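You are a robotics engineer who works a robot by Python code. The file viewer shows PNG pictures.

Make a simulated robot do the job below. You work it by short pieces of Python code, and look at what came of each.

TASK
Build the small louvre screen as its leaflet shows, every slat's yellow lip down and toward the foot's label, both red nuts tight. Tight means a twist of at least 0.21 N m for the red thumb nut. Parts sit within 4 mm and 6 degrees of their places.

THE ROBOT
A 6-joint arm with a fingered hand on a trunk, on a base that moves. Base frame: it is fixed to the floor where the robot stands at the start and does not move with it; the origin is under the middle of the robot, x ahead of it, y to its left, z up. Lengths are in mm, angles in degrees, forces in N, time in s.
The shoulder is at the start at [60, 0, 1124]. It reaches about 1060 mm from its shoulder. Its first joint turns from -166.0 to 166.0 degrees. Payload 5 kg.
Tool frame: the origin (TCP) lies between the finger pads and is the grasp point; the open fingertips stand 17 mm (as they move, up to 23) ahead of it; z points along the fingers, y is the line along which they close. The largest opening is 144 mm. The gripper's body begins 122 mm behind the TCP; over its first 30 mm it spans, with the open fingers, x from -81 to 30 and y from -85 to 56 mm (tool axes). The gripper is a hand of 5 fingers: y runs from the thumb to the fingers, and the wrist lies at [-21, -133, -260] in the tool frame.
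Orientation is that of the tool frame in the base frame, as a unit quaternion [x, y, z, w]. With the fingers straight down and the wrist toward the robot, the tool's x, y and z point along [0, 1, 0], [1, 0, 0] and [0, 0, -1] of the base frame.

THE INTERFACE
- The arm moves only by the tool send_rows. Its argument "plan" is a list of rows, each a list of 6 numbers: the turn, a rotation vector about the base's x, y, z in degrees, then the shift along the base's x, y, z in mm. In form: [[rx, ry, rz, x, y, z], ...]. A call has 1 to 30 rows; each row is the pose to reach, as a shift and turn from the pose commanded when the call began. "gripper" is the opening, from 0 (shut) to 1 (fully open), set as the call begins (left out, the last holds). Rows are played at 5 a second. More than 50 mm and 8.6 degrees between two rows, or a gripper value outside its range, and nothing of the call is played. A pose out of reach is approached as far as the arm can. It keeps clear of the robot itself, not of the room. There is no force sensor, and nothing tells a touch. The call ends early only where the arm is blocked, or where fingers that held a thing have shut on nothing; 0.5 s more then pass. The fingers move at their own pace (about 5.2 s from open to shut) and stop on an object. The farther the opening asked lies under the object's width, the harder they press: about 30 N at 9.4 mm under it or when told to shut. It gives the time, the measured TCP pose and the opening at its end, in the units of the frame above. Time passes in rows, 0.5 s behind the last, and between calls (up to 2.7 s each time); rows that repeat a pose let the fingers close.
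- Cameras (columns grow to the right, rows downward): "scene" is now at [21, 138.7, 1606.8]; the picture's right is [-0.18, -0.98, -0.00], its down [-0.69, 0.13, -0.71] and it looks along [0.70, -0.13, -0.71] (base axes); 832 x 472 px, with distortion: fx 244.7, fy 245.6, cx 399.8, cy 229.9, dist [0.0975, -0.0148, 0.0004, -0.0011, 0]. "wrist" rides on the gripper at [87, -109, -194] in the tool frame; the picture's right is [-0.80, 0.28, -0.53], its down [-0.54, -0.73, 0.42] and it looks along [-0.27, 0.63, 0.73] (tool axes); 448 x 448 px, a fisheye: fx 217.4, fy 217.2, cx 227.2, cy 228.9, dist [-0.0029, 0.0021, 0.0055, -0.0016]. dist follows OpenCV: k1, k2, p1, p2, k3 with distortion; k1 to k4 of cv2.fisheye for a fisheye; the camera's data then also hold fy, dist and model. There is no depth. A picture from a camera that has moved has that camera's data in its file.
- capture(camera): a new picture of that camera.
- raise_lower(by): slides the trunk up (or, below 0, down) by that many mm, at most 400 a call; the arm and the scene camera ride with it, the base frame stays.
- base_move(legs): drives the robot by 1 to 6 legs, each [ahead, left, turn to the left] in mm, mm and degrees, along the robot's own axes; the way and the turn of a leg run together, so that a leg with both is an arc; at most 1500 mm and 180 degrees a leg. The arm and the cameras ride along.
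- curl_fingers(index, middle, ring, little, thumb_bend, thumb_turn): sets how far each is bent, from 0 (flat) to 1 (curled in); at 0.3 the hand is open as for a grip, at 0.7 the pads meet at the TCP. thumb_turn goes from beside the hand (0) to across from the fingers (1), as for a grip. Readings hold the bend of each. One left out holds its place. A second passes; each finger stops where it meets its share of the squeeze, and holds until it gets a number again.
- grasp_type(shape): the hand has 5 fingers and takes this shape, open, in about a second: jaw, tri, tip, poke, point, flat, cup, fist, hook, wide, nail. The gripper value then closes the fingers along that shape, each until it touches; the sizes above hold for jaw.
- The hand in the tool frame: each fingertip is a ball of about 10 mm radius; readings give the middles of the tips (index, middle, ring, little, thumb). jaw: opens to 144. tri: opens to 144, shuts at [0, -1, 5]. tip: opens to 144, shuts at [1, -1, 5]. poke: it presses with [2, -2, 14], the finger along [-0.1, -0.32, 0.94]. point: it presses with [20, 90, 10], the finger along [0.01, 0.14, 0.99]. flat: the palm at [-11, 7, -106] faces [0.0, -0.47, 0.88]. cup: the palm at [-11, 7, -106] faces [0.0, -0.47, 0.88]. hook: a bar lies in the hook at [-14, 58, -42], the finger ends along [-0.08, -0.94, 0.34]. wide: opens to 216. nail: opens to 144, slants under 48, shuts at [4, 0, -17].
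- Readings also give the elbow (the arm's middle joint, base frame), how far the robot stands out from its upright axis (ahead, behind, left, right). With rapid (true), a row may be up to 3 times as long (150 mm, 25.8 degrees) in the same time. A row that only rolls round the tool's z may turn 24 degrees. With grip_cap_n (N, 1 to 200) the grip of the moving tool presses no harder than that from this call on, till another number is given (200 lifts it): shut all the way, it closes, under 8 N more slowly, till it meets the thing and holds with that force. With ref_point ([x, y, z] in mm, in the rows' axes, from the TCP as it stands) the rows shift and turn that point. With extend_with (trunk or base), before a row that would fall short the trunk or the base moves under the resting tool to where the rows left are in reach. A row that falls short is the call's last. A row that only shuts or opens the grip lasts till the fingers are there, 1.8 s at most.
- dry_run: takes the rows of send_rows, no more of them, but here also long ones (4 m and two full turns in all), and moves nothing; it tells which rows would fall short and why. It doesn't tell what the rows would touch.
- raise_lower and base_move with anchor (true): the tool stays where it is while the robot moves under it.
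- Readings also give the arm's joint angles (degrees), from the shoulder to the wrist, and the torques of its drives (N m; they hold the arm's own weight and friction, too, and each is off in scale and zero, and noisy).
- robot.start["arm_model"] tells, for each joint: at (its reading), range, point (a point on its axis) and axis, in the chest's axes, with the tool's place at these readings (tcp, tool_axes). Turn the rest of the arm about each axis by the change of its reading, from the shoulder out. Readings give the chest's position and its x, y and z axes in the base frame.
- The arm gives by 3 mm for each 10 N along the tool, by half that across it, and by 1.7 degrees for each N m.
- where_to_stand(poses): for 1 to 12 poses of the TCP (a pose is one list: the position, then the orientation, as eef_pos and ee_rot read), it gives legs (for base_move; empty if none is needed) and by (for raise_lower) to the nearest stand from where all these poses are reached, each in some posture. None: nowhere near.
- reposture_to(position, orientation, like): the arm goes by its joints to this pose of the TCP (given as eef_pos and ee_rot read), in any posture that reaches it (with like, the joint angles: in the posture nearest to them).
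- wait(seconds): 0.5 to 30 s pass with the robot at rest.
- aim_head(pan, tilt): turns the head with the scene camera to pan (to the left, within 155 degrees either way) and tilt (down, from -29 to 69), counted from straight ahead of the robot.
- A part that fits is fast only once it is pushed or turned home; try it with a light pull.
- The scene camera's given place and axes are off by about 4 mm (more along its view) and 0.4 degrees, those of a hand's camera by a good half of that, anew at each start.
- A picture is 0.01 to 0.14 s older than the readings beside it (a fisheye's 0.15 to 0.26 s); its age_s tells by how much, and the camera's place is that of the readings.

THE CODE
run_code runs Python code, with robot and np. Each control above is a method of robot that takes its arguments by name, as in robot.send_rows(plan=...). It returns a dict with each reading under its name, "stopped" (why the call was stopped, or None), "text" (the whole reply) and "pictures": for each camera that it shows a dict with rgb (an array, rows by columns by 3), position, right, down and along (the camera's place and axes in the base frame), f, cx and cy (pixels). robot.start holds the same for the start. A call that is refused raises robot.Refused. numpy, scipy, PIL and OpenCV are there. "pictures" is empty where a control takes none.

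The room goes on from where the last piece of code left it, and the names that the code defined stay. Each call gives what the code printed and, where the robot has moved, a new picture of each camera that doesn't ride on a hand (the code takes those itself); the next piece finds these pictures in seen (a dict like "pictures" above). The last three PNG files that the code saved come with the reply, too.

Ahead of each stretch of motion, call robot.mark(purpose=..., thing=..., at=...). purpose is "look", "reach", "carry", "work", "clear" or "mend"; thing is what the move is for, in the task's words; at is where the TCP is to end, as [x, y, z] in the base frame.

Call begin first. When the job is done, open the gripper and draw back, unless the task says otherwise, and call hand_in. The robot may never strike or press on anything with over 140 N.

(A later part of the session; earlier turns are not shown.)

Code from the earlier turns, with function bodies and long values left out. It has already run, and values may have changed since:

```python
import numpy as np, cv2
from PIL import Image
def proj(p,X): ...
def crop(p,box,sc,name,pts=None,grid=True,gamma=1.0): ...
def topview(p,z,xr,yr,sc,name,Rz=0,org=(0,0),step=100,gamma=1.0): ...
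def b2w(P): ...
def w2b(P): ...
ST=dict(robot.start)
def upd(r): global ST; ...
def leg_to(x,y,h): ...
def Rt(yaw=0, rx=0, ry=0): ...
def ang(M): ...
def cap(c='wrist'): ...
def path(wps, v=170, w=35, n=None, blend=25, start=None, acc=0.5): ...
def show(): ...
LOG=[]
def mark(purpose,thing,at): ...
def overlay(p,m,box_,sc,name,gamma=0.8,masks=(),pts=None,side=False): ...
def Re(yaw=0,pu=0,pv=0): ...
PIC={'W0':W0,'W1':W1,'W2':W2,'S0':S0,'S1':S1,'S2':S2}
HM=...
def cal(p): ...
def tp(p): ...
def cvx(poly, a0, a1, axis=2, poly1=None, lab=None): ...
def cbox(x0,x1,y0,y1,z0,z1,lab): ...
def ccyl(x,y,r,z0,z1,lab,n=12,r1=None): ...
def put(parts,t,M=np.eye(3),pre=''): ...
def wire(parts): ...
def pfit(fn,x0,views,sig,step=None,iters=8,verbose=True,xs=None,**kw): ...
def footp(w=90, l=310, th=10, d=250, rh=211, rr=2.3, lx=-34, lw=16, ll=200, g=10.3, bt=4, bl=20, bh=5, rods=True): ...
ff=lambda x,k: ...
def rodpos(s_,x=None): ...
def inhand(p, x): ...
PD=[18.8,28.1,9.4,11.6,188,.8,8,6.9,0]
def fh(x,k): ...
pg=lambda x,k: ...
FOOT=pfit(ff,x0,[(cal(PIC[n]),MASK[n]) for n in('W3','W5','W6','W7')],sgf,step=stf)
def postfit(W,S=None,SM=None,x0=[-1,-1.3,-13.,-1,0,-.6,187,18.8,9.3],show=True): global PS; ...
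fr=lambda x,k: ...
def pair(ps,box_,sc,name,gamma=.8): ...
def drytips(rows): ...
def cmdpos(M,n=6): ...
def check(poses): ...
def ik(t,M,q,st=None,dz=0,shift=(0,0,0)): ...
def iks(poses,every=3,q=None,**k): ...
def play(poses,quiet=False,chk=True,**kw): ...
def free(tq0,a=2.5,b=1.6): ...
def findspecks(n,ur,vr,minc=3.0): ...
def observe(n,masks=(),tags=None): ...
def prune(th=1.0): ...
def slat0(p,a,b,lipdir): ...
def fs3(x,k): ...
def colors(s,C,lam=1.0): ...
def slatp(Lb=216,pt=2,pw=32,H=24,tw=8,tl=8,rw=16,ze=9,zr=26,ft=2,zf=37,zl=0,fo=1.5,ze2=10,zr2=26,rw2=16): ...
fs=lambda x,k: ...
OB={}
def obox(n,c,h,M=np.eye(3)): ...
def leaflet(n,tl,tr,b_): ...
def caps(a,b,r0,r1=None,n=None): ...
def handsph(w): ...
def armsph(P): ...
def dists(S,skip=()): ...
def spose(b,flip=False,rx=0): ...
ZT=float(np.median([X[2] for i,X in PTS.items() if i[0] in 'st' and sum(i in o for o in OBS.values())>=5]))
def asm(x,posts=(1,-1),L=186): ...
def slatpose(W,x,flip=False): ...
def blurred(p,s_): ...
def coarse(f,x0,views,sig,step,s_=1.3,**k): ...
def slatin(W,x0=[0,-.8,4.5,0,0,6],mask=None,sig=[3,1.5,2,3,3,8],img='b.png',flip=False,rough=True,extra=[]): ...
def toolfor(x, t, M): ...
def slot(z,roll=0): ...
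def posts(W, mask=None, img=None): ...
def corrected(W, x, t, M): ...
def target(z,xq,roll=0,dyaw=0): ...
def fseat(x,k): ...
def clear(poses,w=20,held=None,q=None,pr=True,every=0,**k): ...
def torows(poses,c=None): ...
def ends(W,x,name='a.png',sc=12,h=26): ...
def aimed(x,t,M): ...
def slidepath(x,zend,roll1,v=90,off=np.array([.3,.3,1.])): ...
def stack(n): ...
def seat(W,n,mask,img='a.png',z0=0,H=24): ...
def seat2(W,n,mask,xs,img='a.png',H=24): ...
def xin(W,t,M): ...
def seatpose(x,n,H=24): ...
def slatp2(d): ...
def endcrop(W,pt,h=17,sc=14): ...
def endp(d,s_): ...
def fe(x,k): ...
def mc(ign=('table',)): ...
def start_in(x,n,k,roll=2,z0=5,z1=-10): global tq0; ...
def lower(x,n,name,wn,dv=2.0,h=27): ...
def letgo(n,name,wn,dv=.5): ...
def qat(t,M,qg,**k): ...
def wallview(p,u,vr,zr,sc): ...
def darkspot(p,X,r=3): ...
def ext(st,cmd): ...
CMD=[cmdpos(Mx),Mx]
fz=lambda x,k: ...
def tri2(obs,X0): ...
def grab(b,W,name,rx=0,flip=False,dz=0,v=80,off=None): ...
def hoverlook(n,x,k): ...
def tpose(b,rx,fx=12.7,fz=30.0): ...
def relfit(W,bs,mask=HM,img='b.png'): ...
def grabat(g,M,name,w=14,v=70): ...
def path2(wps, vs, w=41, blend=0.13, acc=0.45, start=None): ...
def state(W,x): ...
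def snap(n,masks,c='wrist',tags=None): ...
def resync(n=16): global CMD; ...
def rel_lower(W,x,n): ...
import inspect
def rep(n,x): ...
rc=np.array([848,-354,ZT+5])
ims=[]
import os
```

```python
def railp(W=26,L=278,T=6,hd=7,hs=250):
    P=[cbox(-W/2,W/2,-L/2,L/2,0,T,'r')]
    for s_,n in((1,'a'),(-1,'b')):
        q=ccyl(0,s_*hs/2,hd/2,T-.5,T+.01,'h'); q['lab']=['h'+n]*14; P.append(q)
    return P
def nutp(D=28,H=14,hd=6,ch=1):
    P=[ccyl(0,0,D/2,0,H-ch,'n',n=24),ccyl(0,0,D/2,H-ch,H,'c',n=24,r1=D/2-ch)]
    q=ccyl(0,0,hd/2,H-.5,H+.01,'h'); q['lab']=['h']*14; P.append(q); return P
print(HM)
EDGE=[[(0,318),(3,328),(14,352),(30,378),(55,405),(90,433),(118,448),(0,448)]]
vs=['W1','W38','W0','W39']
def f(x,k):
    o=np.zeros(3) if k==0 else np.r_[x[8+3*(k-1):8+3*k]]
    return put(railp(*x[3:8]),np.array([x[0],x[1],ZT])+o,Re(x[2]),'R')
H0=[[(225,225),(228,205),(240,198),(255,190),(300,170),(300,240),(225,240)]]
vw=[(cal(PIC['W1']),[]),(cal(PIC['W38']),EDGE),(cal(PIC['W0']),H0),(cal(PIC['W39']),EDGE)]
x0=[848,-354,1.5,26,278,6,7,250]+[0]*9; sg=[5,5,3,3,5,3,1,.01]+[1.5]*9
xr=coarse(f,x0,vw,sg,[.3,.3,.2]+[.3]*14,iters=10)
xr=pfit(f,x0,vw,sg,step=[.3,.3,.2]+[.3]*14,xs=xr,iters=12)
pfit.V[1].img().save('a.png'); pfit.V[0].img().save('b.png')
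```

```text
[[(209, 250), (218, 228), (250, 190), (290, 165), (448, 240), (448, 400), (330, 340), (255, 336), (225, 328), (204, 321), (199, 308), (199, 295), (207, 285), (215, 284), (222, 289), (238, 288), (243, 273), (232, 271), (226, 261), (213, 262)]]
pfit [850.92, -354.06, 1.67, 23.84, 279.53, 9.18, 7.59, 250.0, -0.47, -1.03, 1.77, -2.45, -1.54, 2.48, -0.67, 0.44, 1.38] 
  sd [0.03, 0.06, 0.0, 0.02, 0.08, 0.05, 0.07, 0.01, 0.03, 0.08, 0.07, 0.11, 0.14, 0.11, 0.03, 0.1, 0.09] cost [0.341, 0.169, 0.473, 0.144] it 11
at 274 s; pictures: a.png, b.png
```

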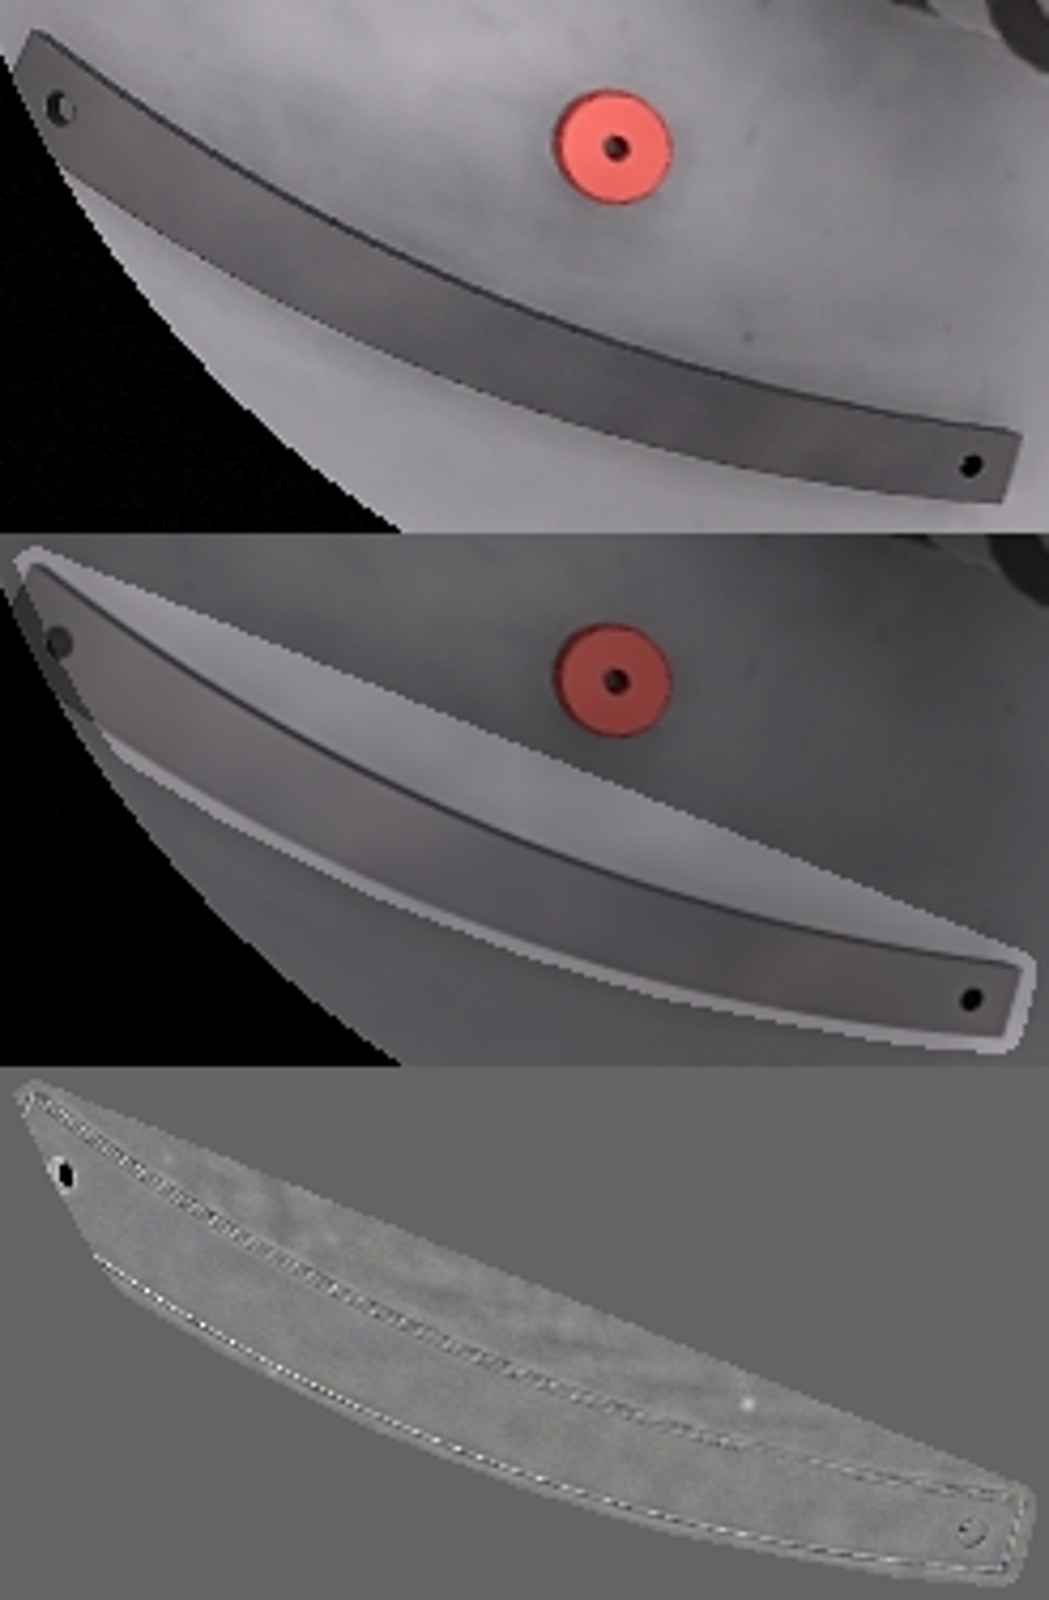

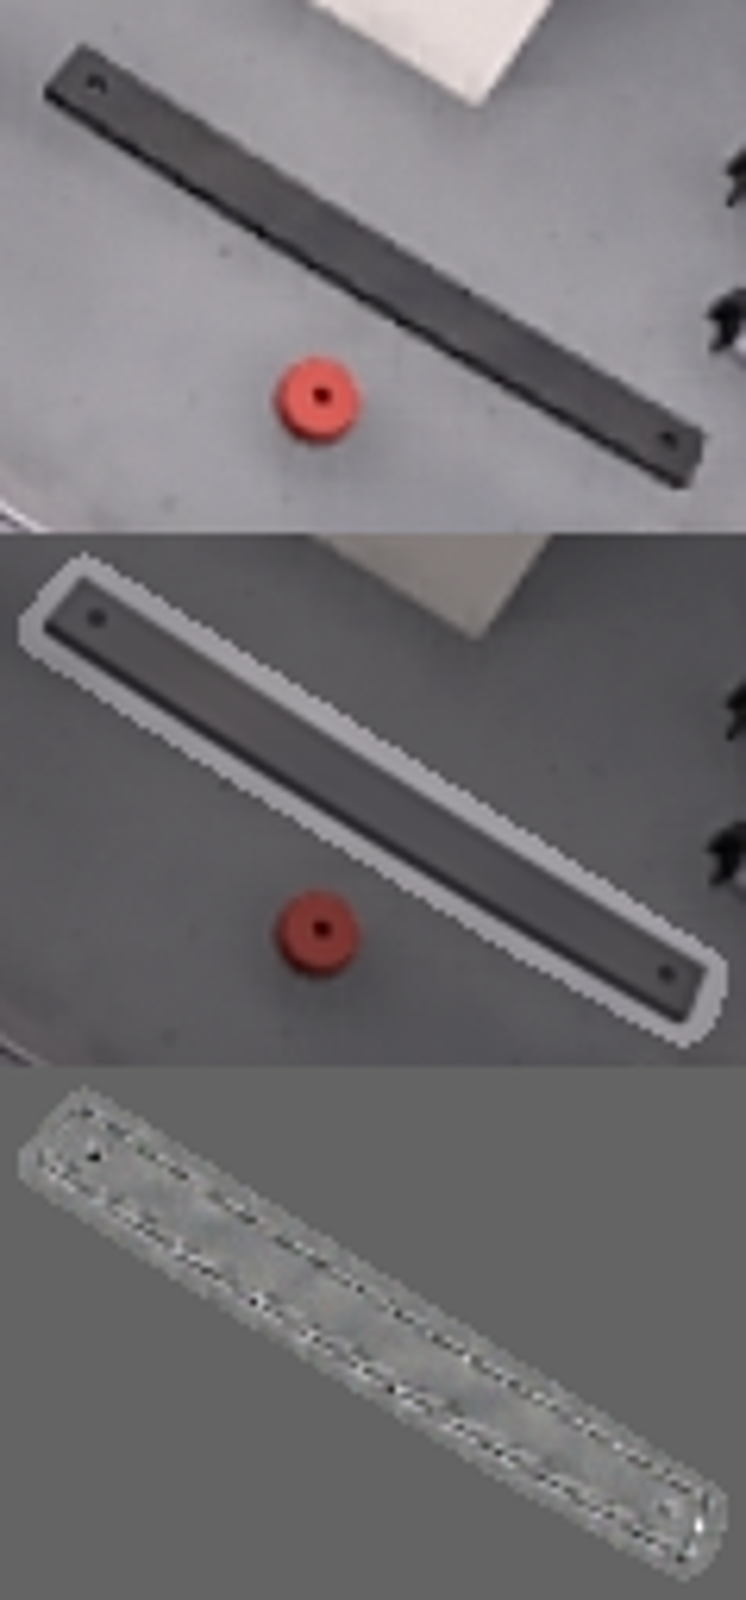

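```python
RL=[23.9,279.6,9.6,7.6,250]; RAIL=np.array([850.4,-354.3,ZT,1.67])
def f(x,k):
    o=np.zeros(3) if k==0 else np.r_[xr[8+3*(k-1):8+3*k]] if k<4 else np.r_[x[6:9]]
    return put(nutp(*x[2:6]),np.array([x[0],x[1],ZT])+o,Re(0),'N')
vw2=vw+[(cal(PIC['W3']),HM)]
x0=[791,-358,28,15,6,1,0,0,0]; sg=[5,5,3,5,1,.5,1.5,1.5,1.5]
xn=coarse(f,x0,vw2,sg,[.3]*9,iters=10)
xn=pfit(f,x0,vw2,sg,xs=xn,iters=12)
ims=[np.array(v.img().resize((330,990))) for v in pfit.V]; Image.fromarray(np.concatenate(ims,1)).save('a.png')
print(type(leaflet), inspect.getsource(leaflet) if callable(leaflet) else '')
crop(seen['scene'],(205,185,415,360),8,'b.png',grid=False)
```

```text
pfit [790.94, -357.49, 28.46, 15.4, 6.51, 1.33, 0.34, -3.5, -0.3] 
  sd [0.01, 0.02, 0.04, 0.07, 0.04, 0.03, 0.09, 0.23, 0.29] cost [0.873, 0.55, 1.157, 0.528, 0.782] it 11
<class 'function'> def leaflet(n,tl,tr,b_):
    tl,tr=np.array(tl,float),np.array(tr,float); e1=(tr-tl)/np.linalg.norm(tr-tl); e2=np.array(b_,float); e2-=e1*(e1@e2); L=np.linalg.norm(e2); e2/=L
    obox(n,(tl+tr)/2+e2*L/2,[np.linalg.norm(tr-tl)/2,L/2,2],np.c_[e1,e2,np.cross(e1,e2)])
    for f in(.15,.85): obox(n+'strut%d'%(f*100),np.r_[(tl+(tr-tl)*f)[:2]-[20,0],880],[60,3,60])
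at 274 s; pictures: a.png, b.png
```

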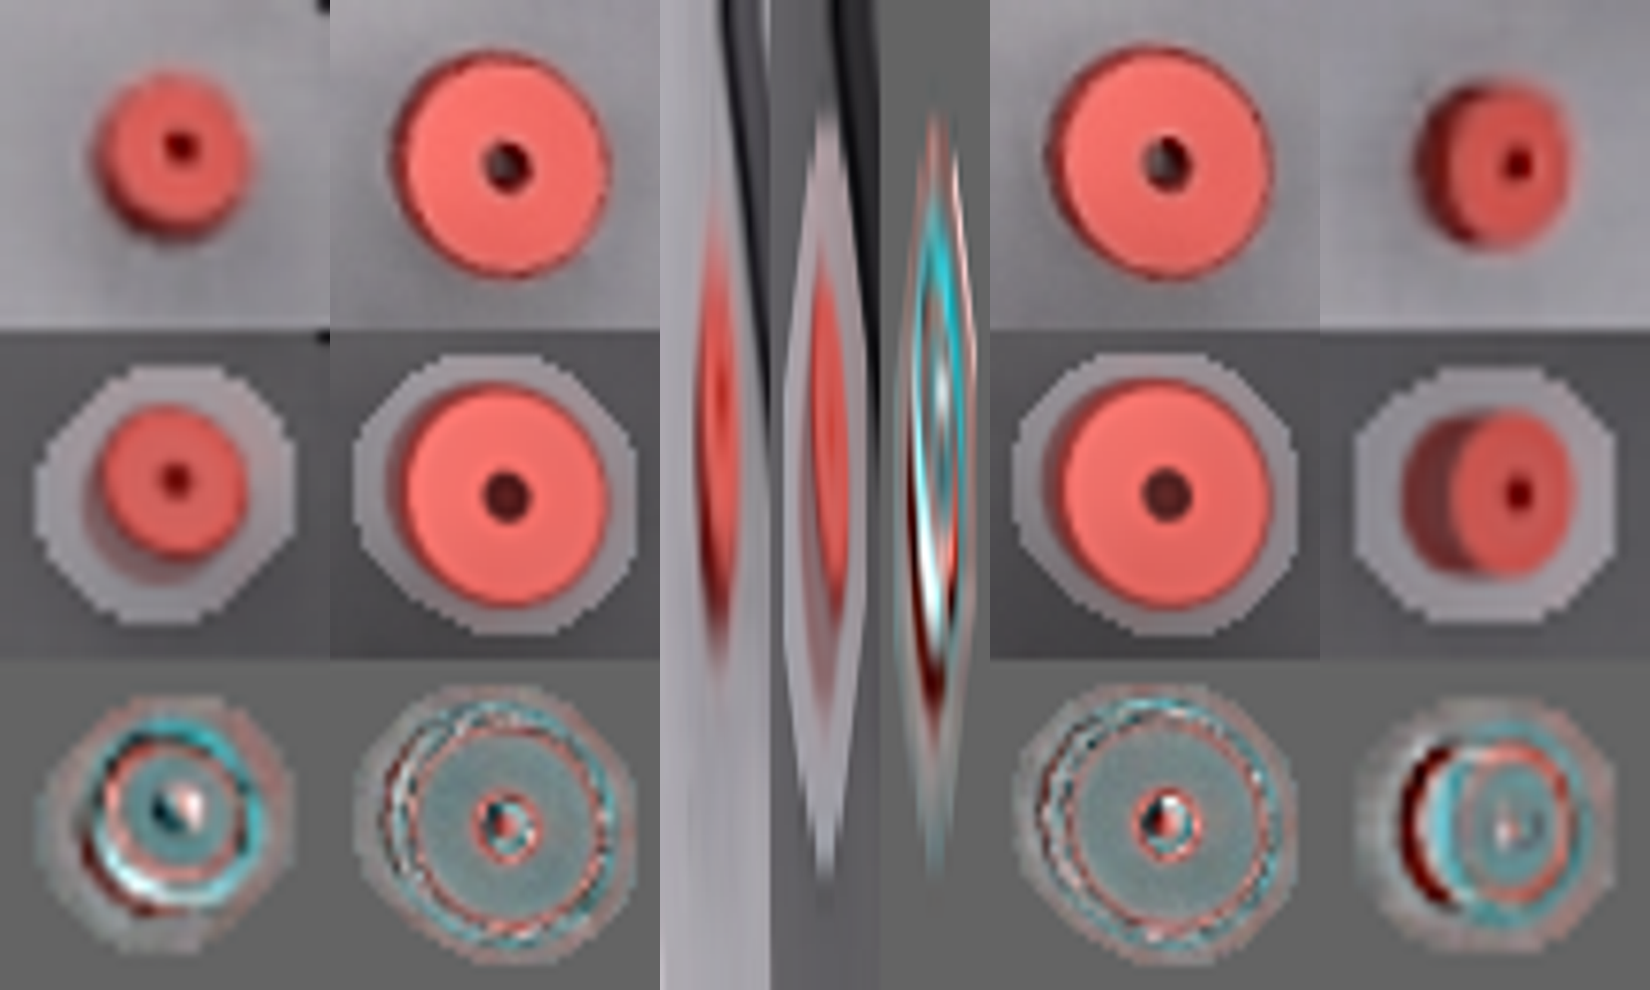

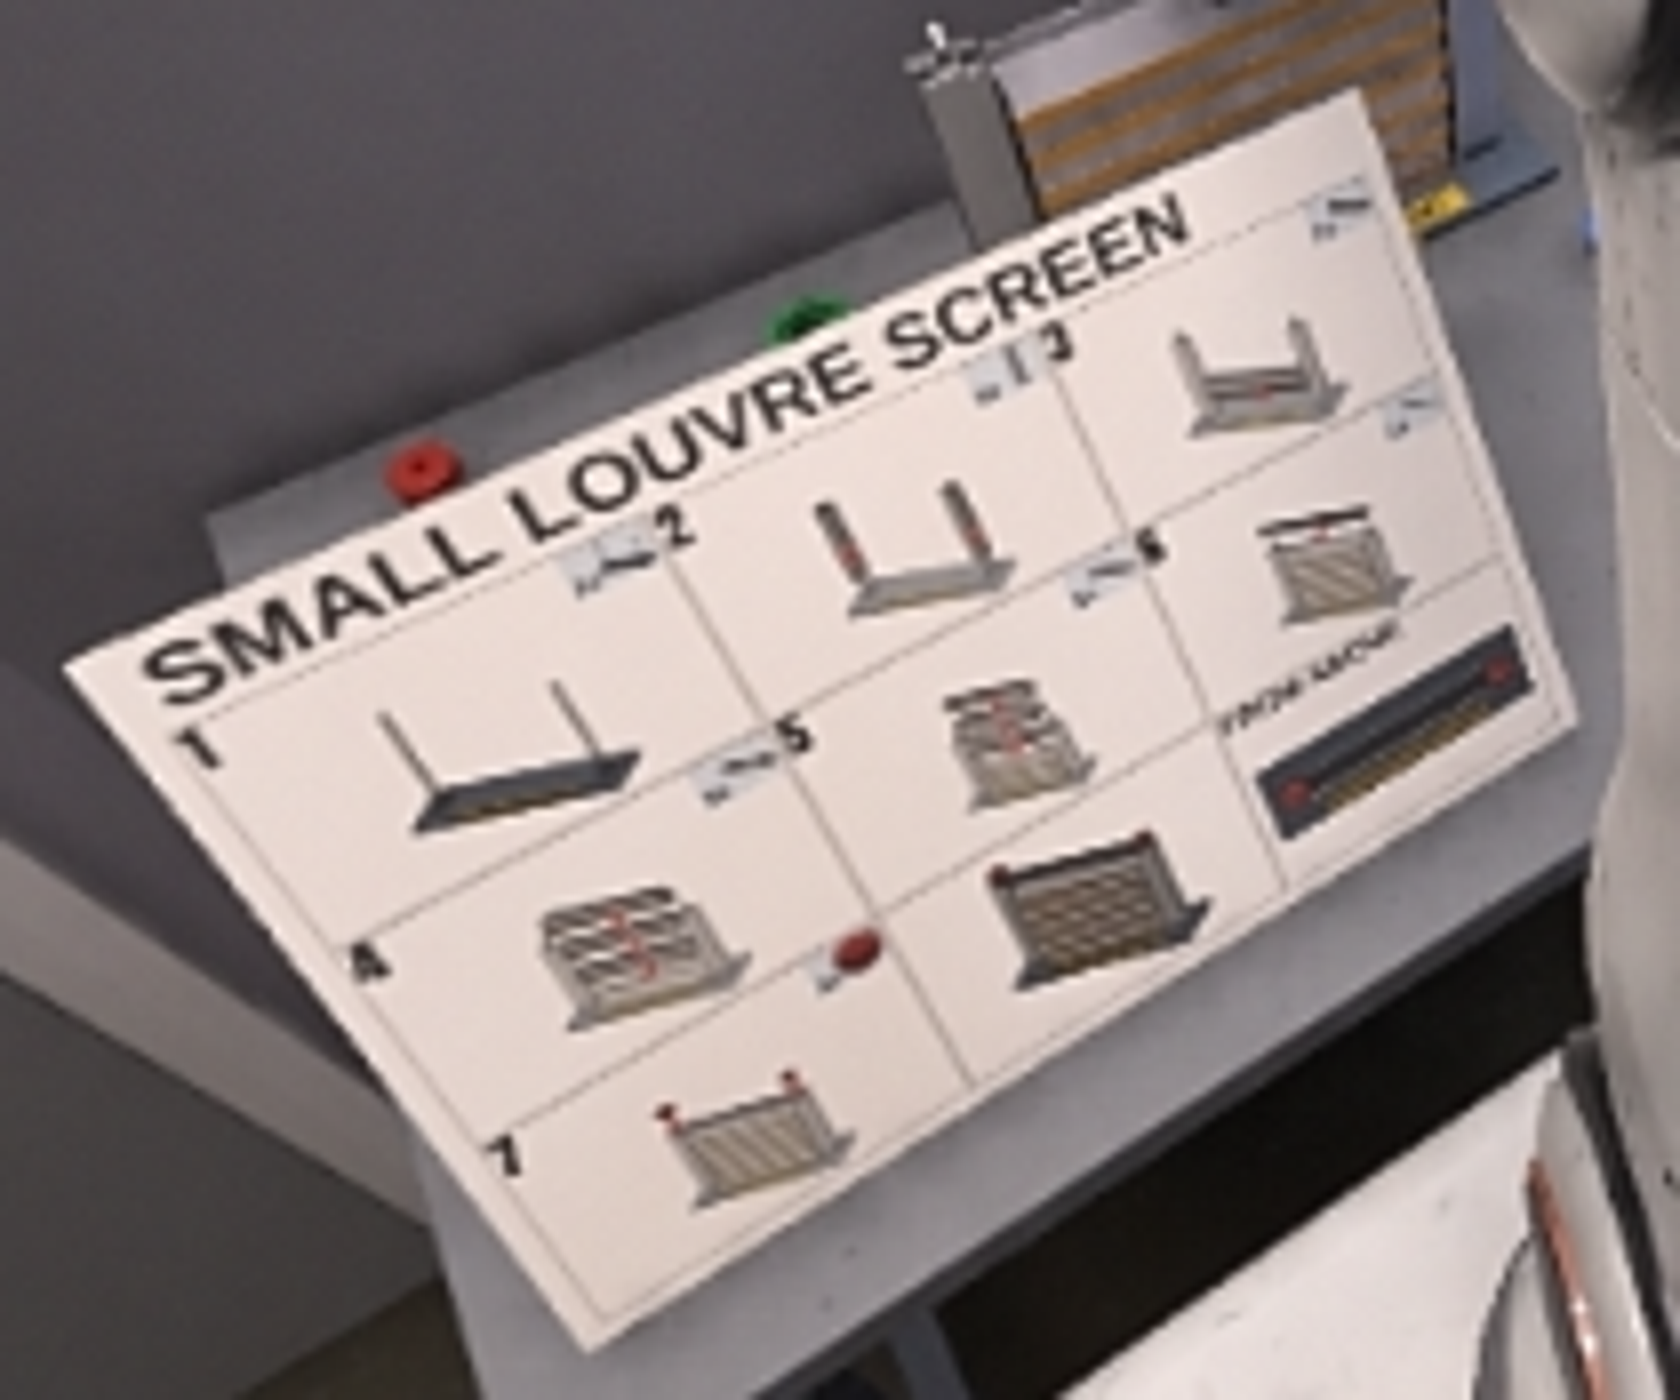

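```python
print([j['range'] for j in robot.start['arm_model']['joints']] if 'joints' in robot.start['arm_model'] else robot.start['arm_model'])
D=np.array([[s['width']]+list(np.array(s['fingertips'])[[0,1,4]].ravel()) for s,c in LOG if s.get('shape')=='tri'])
for lo,hi in((-1,2),(13,17),(17,22),(22,30),(30,40),(40,70)):
    m=(D[:,0]>=lo)&(D[:,0]<hi)
    if m.any(): print(m.sum(),D[m].mean(0).round(1))
print(OB['holder'],OB['optic'],OB['louvre'])
```

```text
{'at': [78.06, 23.93, 0.0, 86.26, 17.38, 79.03, -115.7], 'range': [[-164.0, 164.0], [-84.0, 118.0], [0.0, 0.0], [2.0, 147.0], [-164.0, 164.0], [-164.0, 164.0], [-172.0, 172.0]], 'point': [[59.9, 1.2, -171.4], [59.9, 1.4, 0.2], [68.8, -40.6, 97.3], [96.9, -173.6, 307.9], [125.2, -307.4, 299.5], [179.4, -563.7, 203.5], [221.5, -563.8, 147.6]], 'axis': [[0.0001, -0.0012, -1.0], [0.9784, 0.2069, -0.0002], [0.0, 0.0, 0.0], [0.9784, 0.2069, -0.0002], [0.1942, -0.9187, -0.344], [0.9241, -0.3756, 0.0706], [0.6018, -0.0013, -0.7987]], 'slides': [False, False, False, False, False, False, False], 'tcp': [312.7, -542.8, -56.7], 'tool_axes': [[0.0001, 1.0, -0.0015], [1.0, -0.0001, -0.0001], [-0.0001, -0.0015, -1.0]]}
48 [  0.4  11.9   7.4   5.1 -12.4   9.1   4.8  -0.4  -9.7   3.6]
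22 [ 15.5  12.3  17.    5.6 -12.3  17.1   5.2   0.2 -19.2   4. ]
10 [ 18.1  11.8  18.3   5.  -11.9  17.9   5.1  -0.1 -17.9   3.7]
6 [ 26.   12.7  23.6   5.6 -12.1  23.5   5.3  -0.2 -24.4   4.4]
7 [ 32.2  13.1  24.6   4.8 -12.1  25.3   5.3   0.1 -26.2   3.9]
1 [ 44.1  11.7  31.6   6.3 -12.4  31.4   5.3   0.2 -32.9   3.6]
(array([ 773., -150.,  840.]), array([60., 30., 20.]), array([[1., 0., 0.],
       [0., 1., 0.],
       [0., 0., 1.]])) (array([1006.22, -138.93,  956.  ]), array([210.16, 150.97,   2.  ]), array([[ 0.04, -0.5 ,  0.87],
       [-1.  , -0.02,  0.03],
       [ 0.  , -0.87, -0.5 ]])) (array([778.35, 534.92, 954.5 ]), array([211.55, 151.35,   2.  ]), array([[-0.01, -0.5 ,  0.87],
       [-1.  ,  0.  , -0.01],
       [ 0.  , -0.87, -0.5 ]]))
at 274 s; pictures: none, as the robot has not moved
```

```python
obox('nut1',[790.9,-357.5,ZT+7.7],[14.3,14.3,7.7]); obox('stack',[FOOT[0],FOOT[1],FOOT[2]+91],[16,110,91])
qc=np.array(ST['joint angles'])
for vs in(130,200,270):
    sh=(0,vs-444.7,0); print('--- vs',vs)
    print('rail',qat([850,-354,835],Rt(1.67,0,0),[65,20,0,100,90,70,-90],shift=sh),'louvre',qat([1021,302,1050],Rt(0),[0,10,0,110,0,20,-30],shift=sh))
    for y in(0,-30,-60,30,60): print(' nut1',y,qat([791,-357,835],Rt(y),[65,20,0,100,90,70,-90],shift=sh))
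    for rod in(-1,1):
        c=rodpos(rod)+[0,0,2]
        q,_,_=ik(c,Rt(0),np.array([0,10,0,100,0,30,-30.]),shift=sh)
        for sgn in(1,-1):
            clear([(c,Rt(sgn*y)) for y in range(0,131,10)],w=36,q=q,shift=sh,pr=False)
            print(' rod',rod,sgn,{k:v for k,v in clear.best.items() if k[1] in('wall','louvre','optic')},clear.bad,[clear.Q[i].round().astype(int).tolist() for i in(0,4,8,12)],np.abs(np.diff(clear.Q,axis=0)).max(0).round())
```

```text
--- vs 130
rail ([61.0, 42.0, 93.0, 43.0, 47.0, -118.0], np.float64(0.0)) louvre ([-19.0, 9.0, 109.0, -32.0, 33.0, 27.0], np.float64(0.0))
 nut1 0 ([66.0, 39.0, 99.0, 45.0, 48.0, -124.0], np.float64(0.0))
 nut1 -30 ([62.0, 32.0, 112.0, 73.0, 23.0, -111.0], np.float64(0.0))
 nut1 -60 ([55.0, 29.0, 117.0, 45.0, -5.0, -38.0], np.float64(0.0))
 nut1 30 ([66.0, 48.0, 83.0, 22.0, 73.0, -142.0], np.float64(0.0))
 nut1 60 ([63.0, 116.0, -42.0, -52.0, 180.0, -196.0], np.float64(9.6))
 rod -1 1 {('hand', 'optic'): (33, 1), ('hand', 'wall'): (19, 13), ('arm', 'wall'): (-23, 13)} [] [[-4, 5, 114, -11, 27, 0], [6, 13, 106, 28, 49, -86], [8, 26, 86, 15, 85, -128], [5, 41, 63, -12, 121, -168]] [ 3.  4.  6. 19.  9. 28.]
 rod -1 -1 {('hand', 'optic'): (28, 8), ('hand', 'wall'): (-41, 13), ('arm', 'wall'): (7, 13)} [] [[-4, 5, 114, -11, 27, 0], [-14, 10, 109, -57, 53, 66], [-18, 23, 91, -64, 90, 85], [-16, 38, 69, -70, 125, 93]] [ 3.  4.  6. 19.  9. 26.]
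 rod 1 1 {('hand', 'wall'): (18, 13), ('arm', 'wall'): (-24, 13)} [] [[-32, 17, 99, -43, 41, 43], [-22, 18, 98, 14, 35, -44], [-16, 29, 82, 21, 68, -102], [-16, 47, 54, 1, 109, -143]] [ 3.  6.  9. 17. 12. 25.]
 rod 1 -1 {('hand', 'wall'): (-42, 13), ('arm', 'wall'): (32, 13)} [11, 12, 13] [[-32, 17, 99, -43, 41, 43], [-39, 27, 85, -62, 77, 73], [-39, 44, 58, -72, 119, 80], [-34, 61, 28, -109, 180, 58]] [ 2.  6. 11. 28. 33. 24.]
--- vs 200
rail ([64.0, 51.0, 78.0, 35.0, 55.0, -114.0], np.float64(0.0)) louvre ([-10.0, 6.0, 112.0, -21.0, 30.0, 13.0], np.float64(0.0))
 nut1 0 ([69.0, 47.0, 84.0, 36.0, 55.0, -119.0], np.float64(0.0))
 nut1 -30 ([66.0, 39.0, 98.0, 57.0, 27.0, -99.0], np.float64(0.0))
 nut1 -60 ([59.0, 36.0, 105.0, -6.0, 2.0, 5.0], np.float64(0.0))
 nut1 30 ([68.0, 58.0, 64.0, 15.0, 83.0, -141.0], np.float64(0.0))
 nut1 60 ([65.0, 99.0, -13.0, -30.0, 151.0, -181.0], np.float64(0.0))
 rod -1 1 {('hand', 'optic'): (33, 1), ('hand', 'wall'): (19, 13), ('arm', 'wall'): (-25, 13)} [] [[5, 6, 114, 2, 27, -20], [14, 15, 103, 27, 55, -94], [15, 29, 83, 11, 91, -134], [10, 43, 60, -18, 127, -177]] [ 3.  4.  6. 15.  9. 26.]
 rod -1 -1 {('hand', 'optic'): (28, 8), ('hand', 'wall'): (-41, 13), ('arm', 'wall'): (9, 13)} [] [[5, 6, 114, 2, 27, -20], [-6, 8, 111, -53, 47, 60], [-11, 20, 95, -64, 83, 83], [-10, 35, 73, -68, 119, 92]] [ 3.  4.  6. 20.  9. 28.]
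 rod 1 1 {('hand', 'wall'): (18, 13), ('arm', 'wall'): (-23, 13)} [] [[-25, 12, 106, -38, 35, 36], [-15, 15, 103, 21, 37, -57], [-9, 27, 86, 21, 72, -110], [-11, 43, 60, -2, 111, -150]] [ 3.  5.  8. 18. 11. 26.]
 rod 1 -1 {('hand', 'wall'): (-42, 13), ('arm', 'wall'): (8, 13)} [13] [[-25, 12, 106, -38, 35, 36], [-33, 21, 94, -61, 70, 73], [-34, 36, 71, -68, 109, 84], [-30, 54, 41, -89, 158, 77]] [ 3.  5.  8. 17. 22. 14.]
--- vs 270
rail ([66.0, 62.0, 57.0, 26.0, 64.0, -110.0], np.float64(0.0)) louvre ([-2.0, 5.0, 114.0, -8.0, 28.0, -5.0], np.float64(0.0))
 nut1 0 ([71.0, 58.0, 65.0, 28.0, 63.0, -115.0], np.float64(0.0))
 nut1 -30 ([68.0, 48.0, 83.0, 43.0, 33.0, -89.0], np.float64(0.0))
 nut1 -60 ([62.0, 43.0, 92.0, 10.0, 10.0, -18.0], np.float64(0.0))
 nut1 30 ([70.0, 75.0, 31.0, 6.0, 100.0, -139.0], np.float64(0.0))
 nut1 60 ([68.0, 85.0, 12.0, -13.0, 123.0, -170.0], np.float64(18.4))
 rod -1 1 {('hand', 'optic'): (33, 1), ('hand', 'wall'): (19, 13), ('arm', 'wall'): (-27, 13)} [] [[14, 8, 112, 13, 30, -38], [21, 18, 99, 26, 61, -102], [21, 32, 77, 7, 98, -141], [16, 47, 54, -25, 136, -186]] [ 2.  4.  6. 11. 10. 22.]
 rod -1 -1 {('hand', 'optic'): (28, 8), ('hand', 'wall'): (-41, 13), ('arm', 'wall'): (11, 13)} [] [[14, 8, 112, 13, 30, -38], [3, 8, 111, -49, 41, 53], [-4, 19, 97, -63, 78, 80], [-3, 34, 75, -68, 114, 90]] [ 3.  4.  6. 19.  9. 27.]
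 rod 1 1 {('hand', 'wall'): (18, 13), ('arm', 'wall'): (-23, 13)} [] [[-17, 9, 111, -30, 31, 26], [-7, 13, 105, 25, 41, -69], [-3, 26, 87, 19, 76, -117], [-5, 41, 63, -5, 114, -157]] [ 3.  4.  7. 18. 10. 27.]
 rod 1 -1 {('hand', 'wall'): (-42, 13), ('arm', 'wall'): (3, 13)} [] [[-17, 9, 111, -30, 31, 26], [-26, 16, 101, -60, 63, 71], [-28, 30, 81, -66, 100, 85], [-25, 46, 55, -76, 140, 89]] [ 3.  4.  7. 13. 12. 18.]
at 274 s; pictures: none, as the robot has not moved
```

```python
c0=[CMD[0].copy(),CMD[1].copy()]
tg=np.array([990,262,1085.]); Mr=Rt(1.67,-1.6,0)
print((Mr@np.array([[0,22,5.4],[0,-22,4.2]]).T).T)
pre=[(c0[0]+[-.3,0,2.5],c0[1]),(c0[0]+[-.6,0,5.5],c0[1])]
ps=pre+path([(c0[0]+[-3,-2,45],Rt(0,-3,-1.5)),(tg,Mr)],v=130,start=pre[-1],blend=20)
clear(ps[3:],w=30)
```

```text
[[ 22.13   0.65  -4.78]
 [-21.86  -0.64  -4.81]]
6 rows;  clear {('hand', 'stack'): (5, 0)} 
  qmin [ 18.6    5.28 108.79  21.    24.02 -60.53] qmax [ 26.56   8.51 113.4   23.27  40.87 -49.05] qend [ 26.56   5.28 108.79  21.08  40.87 -60.53] maxstep [2.51 1.01 1.94 2.09 4.97 3.83]
at 274 s; pictures: none, as the robot has not moved
```

```python
mark('clear','seventh slat',tg)
play(ps,gripper=32/144)
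W89=snap('W89',HM)
for z in ([0,0,0],[8,3.5,0]): xc=seat2(W89,7,HM,z,'a.png' if z[0]==0 else None)
overlay(cal(W89),wire(asm(FOOT[:4])+put(stack(7),[0,1.2,1.5])),None,6,'b.png',gamma=.7,side=True)
```

```text
t 276.4 pos [ 989.73  261.16 1085.  ] ang [1.76, -1.79, 0.04] cmd [ 990.  262. 1085.] [1.67, -1.6, 0.0] w 31.0 stop None
  q [26.5, 4.9, 0.0, 109.1, 21.1, 40.9, -60.5] tq [1.45, -22.17, 0.56, -18.95, 0.9, -1.03, -0.24] chest z 1123.7
  tips [[11.9, 25.9, 6.5], [-12.4, 25.9, 6.0], [-34.4, -10.1, -79.3], [-51.0, -10.2, -87.7], [0.7, -27.6, 3.6]] [0.61, 0.61, 0.95, 0.96, 0.61, 1.0]
{'o': 57, 'oo': 33, 'f': 2, 't': 1, 'h': 1, 'c': 1, 's': 16, 'k': 2}
W89 113 dx [-0.45, -0.21, 0.59, 0.14, -0.03, 0.1] med 0.034
pfit [0.12, 0.44, 0.06, -0.1, 0.97, -0.17, 0.73, 0.75, 1.01, 0.98, 0.06, 0.37] 
  sd [0.02, 0.03, 0.01, 0.05, 0.05, 0.09, 0.06, 0.09, 0.08, 0.09, 0.17, 0.04] cost [0.568] it 13
pfit [0.12, 0.49, 0.06, 1.47, -0.17, 7.85, 2.6, -4.93, 0.92, 0.82, 0.24, 1.49] 
  sd [0.02, 0.03, 0.01, 0.07, 0.05, 0.11, 0.08, 0.11, 0.07, 0.08, 0.15, 0.05] cost [0.693] it 13
at 276 s; pictures: scene, a.png
```

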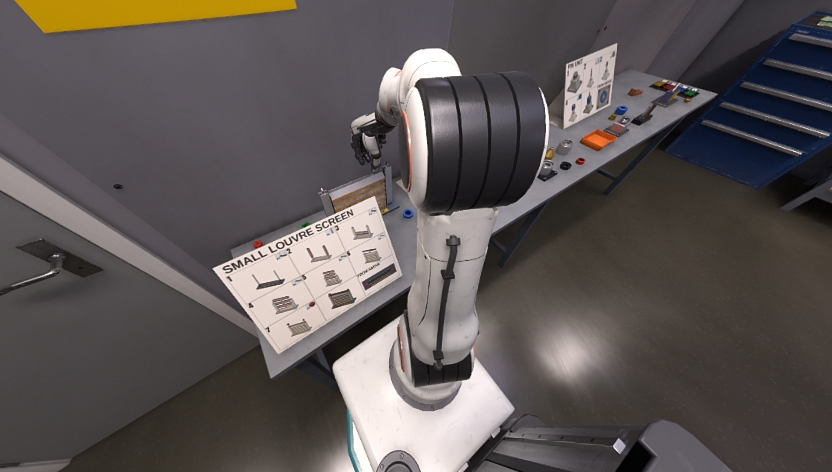

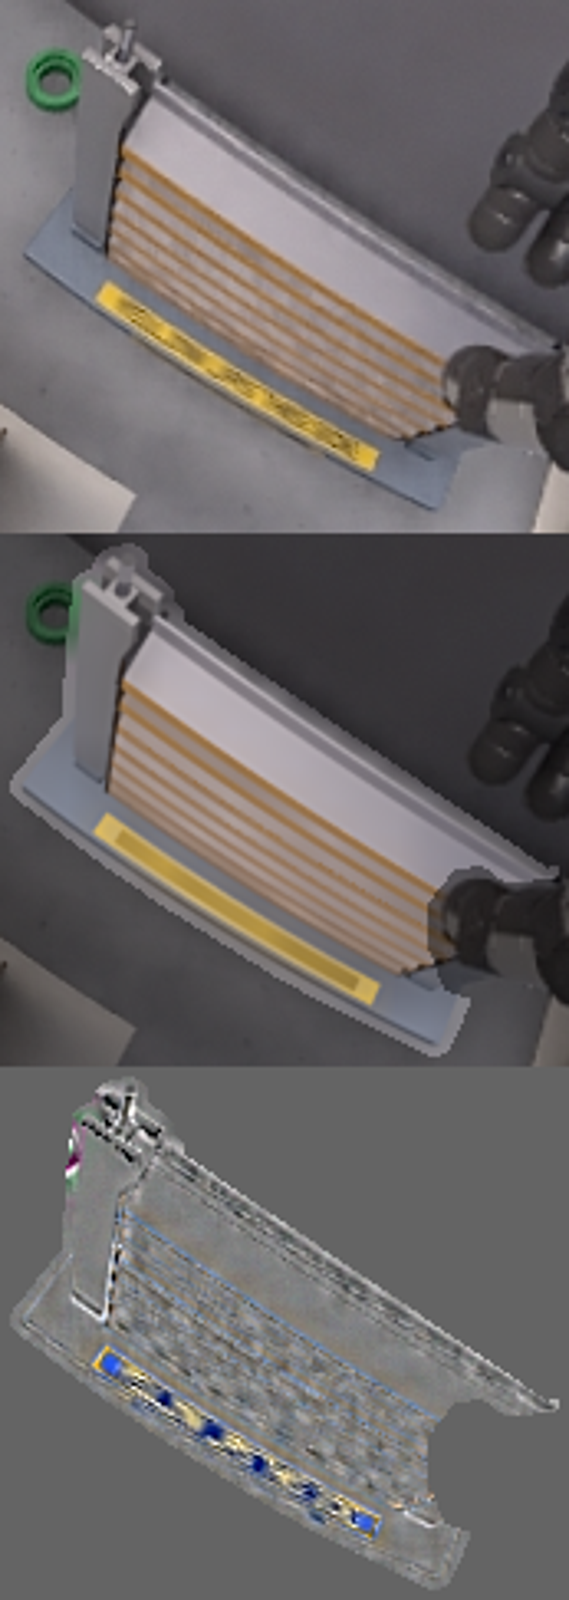

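```python
p_=b2w(np.array([380,200,0.])); lg=leg_to(p_[0],p_[1],-15.3); print(p_,lg)
mark('reach','top rail',[RAIL[0],RAIL[1],ZT+16])
r=upd(robot.base_move(legs=[lg])); resync(); show(); print(r['stopped'],ST['robot x, y, heading'],w2b(ST['chest position']))
S14=cap('scene'); PIC['S14']=S14
c_=proj(S14,np.array([1021,302,930.])).astype(int); crop(S14,(c_[0]-70,c_[1]-50,c_[0]+70,c_[1]+50),12,'a.png',gamma=.7)
```

```text
[418.82  94.83   0.  ] [4.504813290610303, -246.00253370108146, 0.1999999999999993]
CMD [ 992.2    22.37 1085.16] [1.92, -1.61, 0.18] meas [ 991.86   22.17 1085.  ]
t 278.5 pos [ 991.86   22.17 1085.  ] ang [1.92, -1.61, 0.18] cmd [ 992.2    22.37 1085.16] [1.92, -1.61, 0.18] w 31.0 stop None
  q [26.4, 4.9, 0.0, 109.1, 21.0, 40.9, -60.3] tq [1.83, -22.51, 0.5, -18.15, 0.95, -1.15, -0.25] chest z 1123.5
  tips [[11.9, 25.9, 6.5], [-12.4, 25.9, 6.0], [-34.4, -10.1, -79.3], [-51.0, -10.2, -87.7], [0.7, -27.6, 3.6]] [0.61, 0.61, 0.95, 0.96, 0.61, 1.0]
None [423.2, 97.6, -15.3] [ 381.68  205.28 1123.5 ]
at 278 s; pictures: scene, a.png
```

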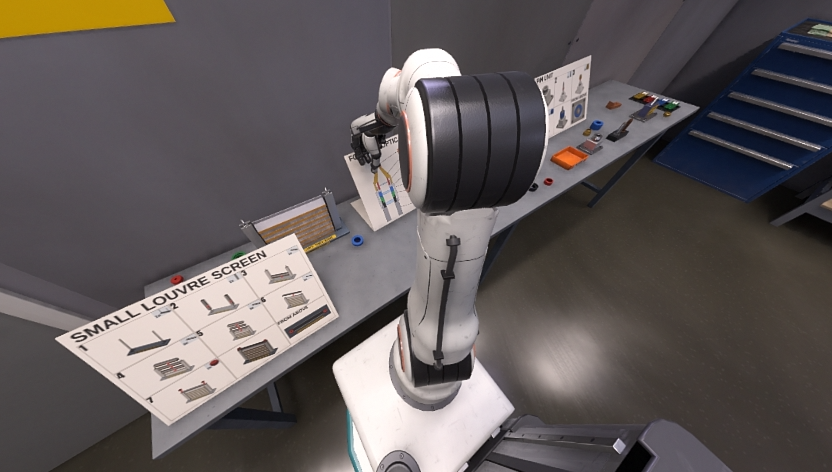

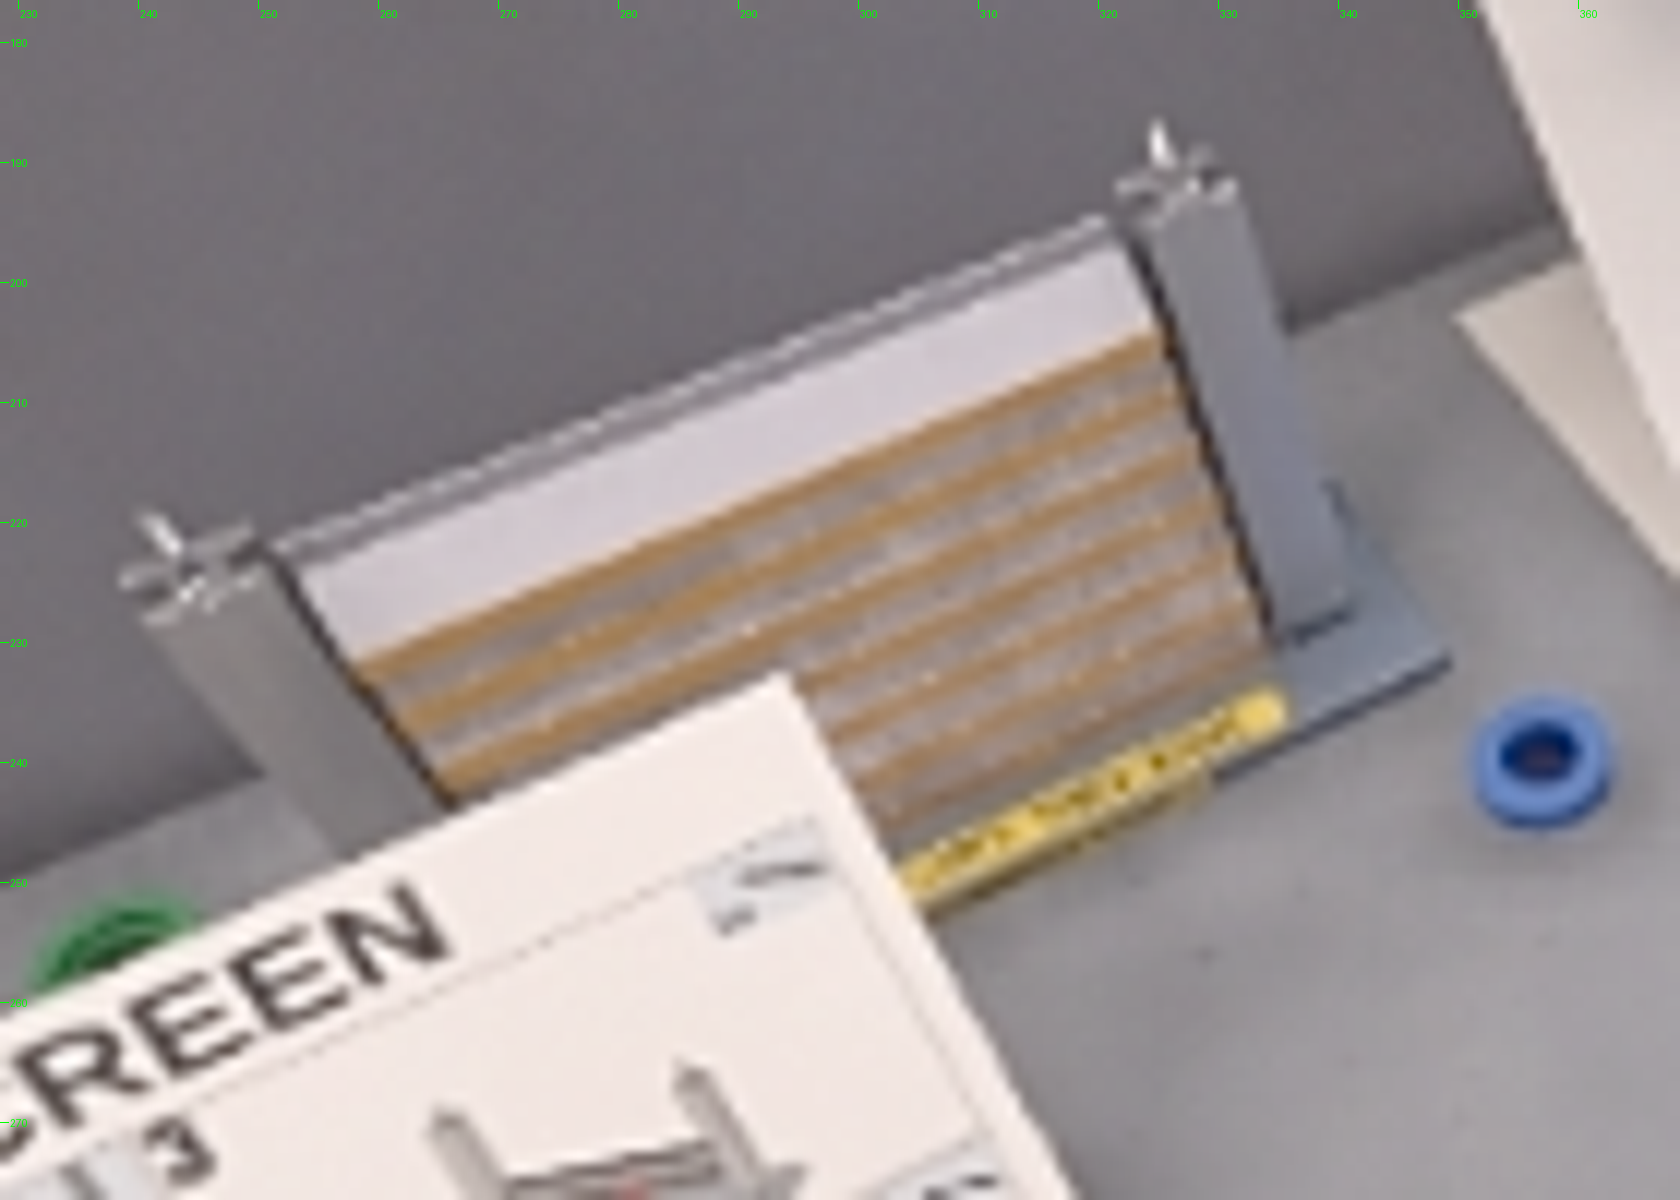

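```python
Mr=Rt(RAIL[3],-2,0); pg=np.array([RAIL[0]+1,RAIL[1],ZT+38])
ps=path([(pg+[3,25,45],Mr),(pg,Mr)],v=230,blend=40,acc=.6); ps+=[ps[-1]]
clear(ps,w=32)
clear([(pg-[0,0,22],Mr)],w=32,q=np.r_[clear.Q[-1][:2],0,clear.Q[-1][2:]])
clear(ps,w=32,pr=False)
assert mc()>15
play(ps)
W90=snap('W90',HM)
def railfit(W,x0,mask,sig=[3,3,1.5,1,.3,.3],img='a.png',extra=[]):
    f=lambda x,k: put(railp(*RL),x[:3],Re(*x[3:6]),'R')+extra; st=[.3,.3,.3,.2,.2,.8]; vw=[(cal(W),mask)]
    x=coarse(f,x0,vw,sig,st,iters=8,only=['R']); x=pfit(f,x0,vw,sig,step=st,xs=x,iters=12,only=['R'])
    if img: pfit.V[0].img().save(img)
    return x
xr=railfit(W90,np.r_[RAIL,0,0],HM); print('true',tp(W90)[0],ang(tp(W90)[1]),'off',tp(W90)[0]-CMD[0])
crop(W90,(90,170,330,370),7,'b.png',gamma=.7)
```

```text
15 rows;  clear {('hand', 'optic'): (17, 0), ('hand', 'nut1'): (17, 14), ('hand', 'table'): (23, 13)} 
  qmin [  27.5     5.43   77.87   22.08   41.21 -115.42] qmax [ 64.97  48.89 109.41  37.41  56.8  -62.3 ] qend [  64.97   48.89   77.87   35.53   56.79 -115.42] maxstep [4.54 5.25 5.48 3.6  2.28 7.81]
1 rows;  clear {('hand', 'optic'): (26, 0), ('hand', 'table'): (1, 0), ('hand', 'nut1'): (4, 0)} 
  qmin [  64.96   50.96   77.67   37.26   55.39 -116.96] qmax [  64.96   50.96   77.67   37.26   55.39 -116.96] qend [  64.96   50.96   77.67   37.26   55.39 -116.96] maxstep 
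t 282.2 pos [ 853.13 -354.16  858.6 ] ang [1.67, -1.93, 0.23] cmd [ 851.4  -354.3   857.67] [1.67, -2.0, -0.0] w 31.0 stop None
  q [64.8, 48.5, 0.0, 78.5, 35.8, 56.5, -115.5] tq [1.85, -36.63, 0.21, -16.05, 1.82, 0.76, -0.24] chest z 1124.7
  tips [[11.9, 25.9, 6.5], [-12.4, 25.9, 6.0], [-34.4, -10.1, -79.3], [-51.0, -10.2, -87.7], [0.7, -27.6, 3.6]] [0.61, 0.61, 0.95, 0.96, 0.61, 1.0]
{'o': 73, 'oo': 46, 's': 1}
W90 120 dx [0.36, 0.76, 0.01, 0.06, -0.02, 0.07] med 0.056
pfit [851.68, -353.32, 817.68, 1.64, -0.04, -0.81] 
  sd [0.06, 0.04, 0.1, 0.04, 0.07, 0.13] cost [0.168] it 8
true [ 851.48 -354.88  857.21] [ 1.67 -2.12  0.14] off [ 0.08 -0.58 -0.46]
at 282 s; pictures: scene, a.png, b.png
```

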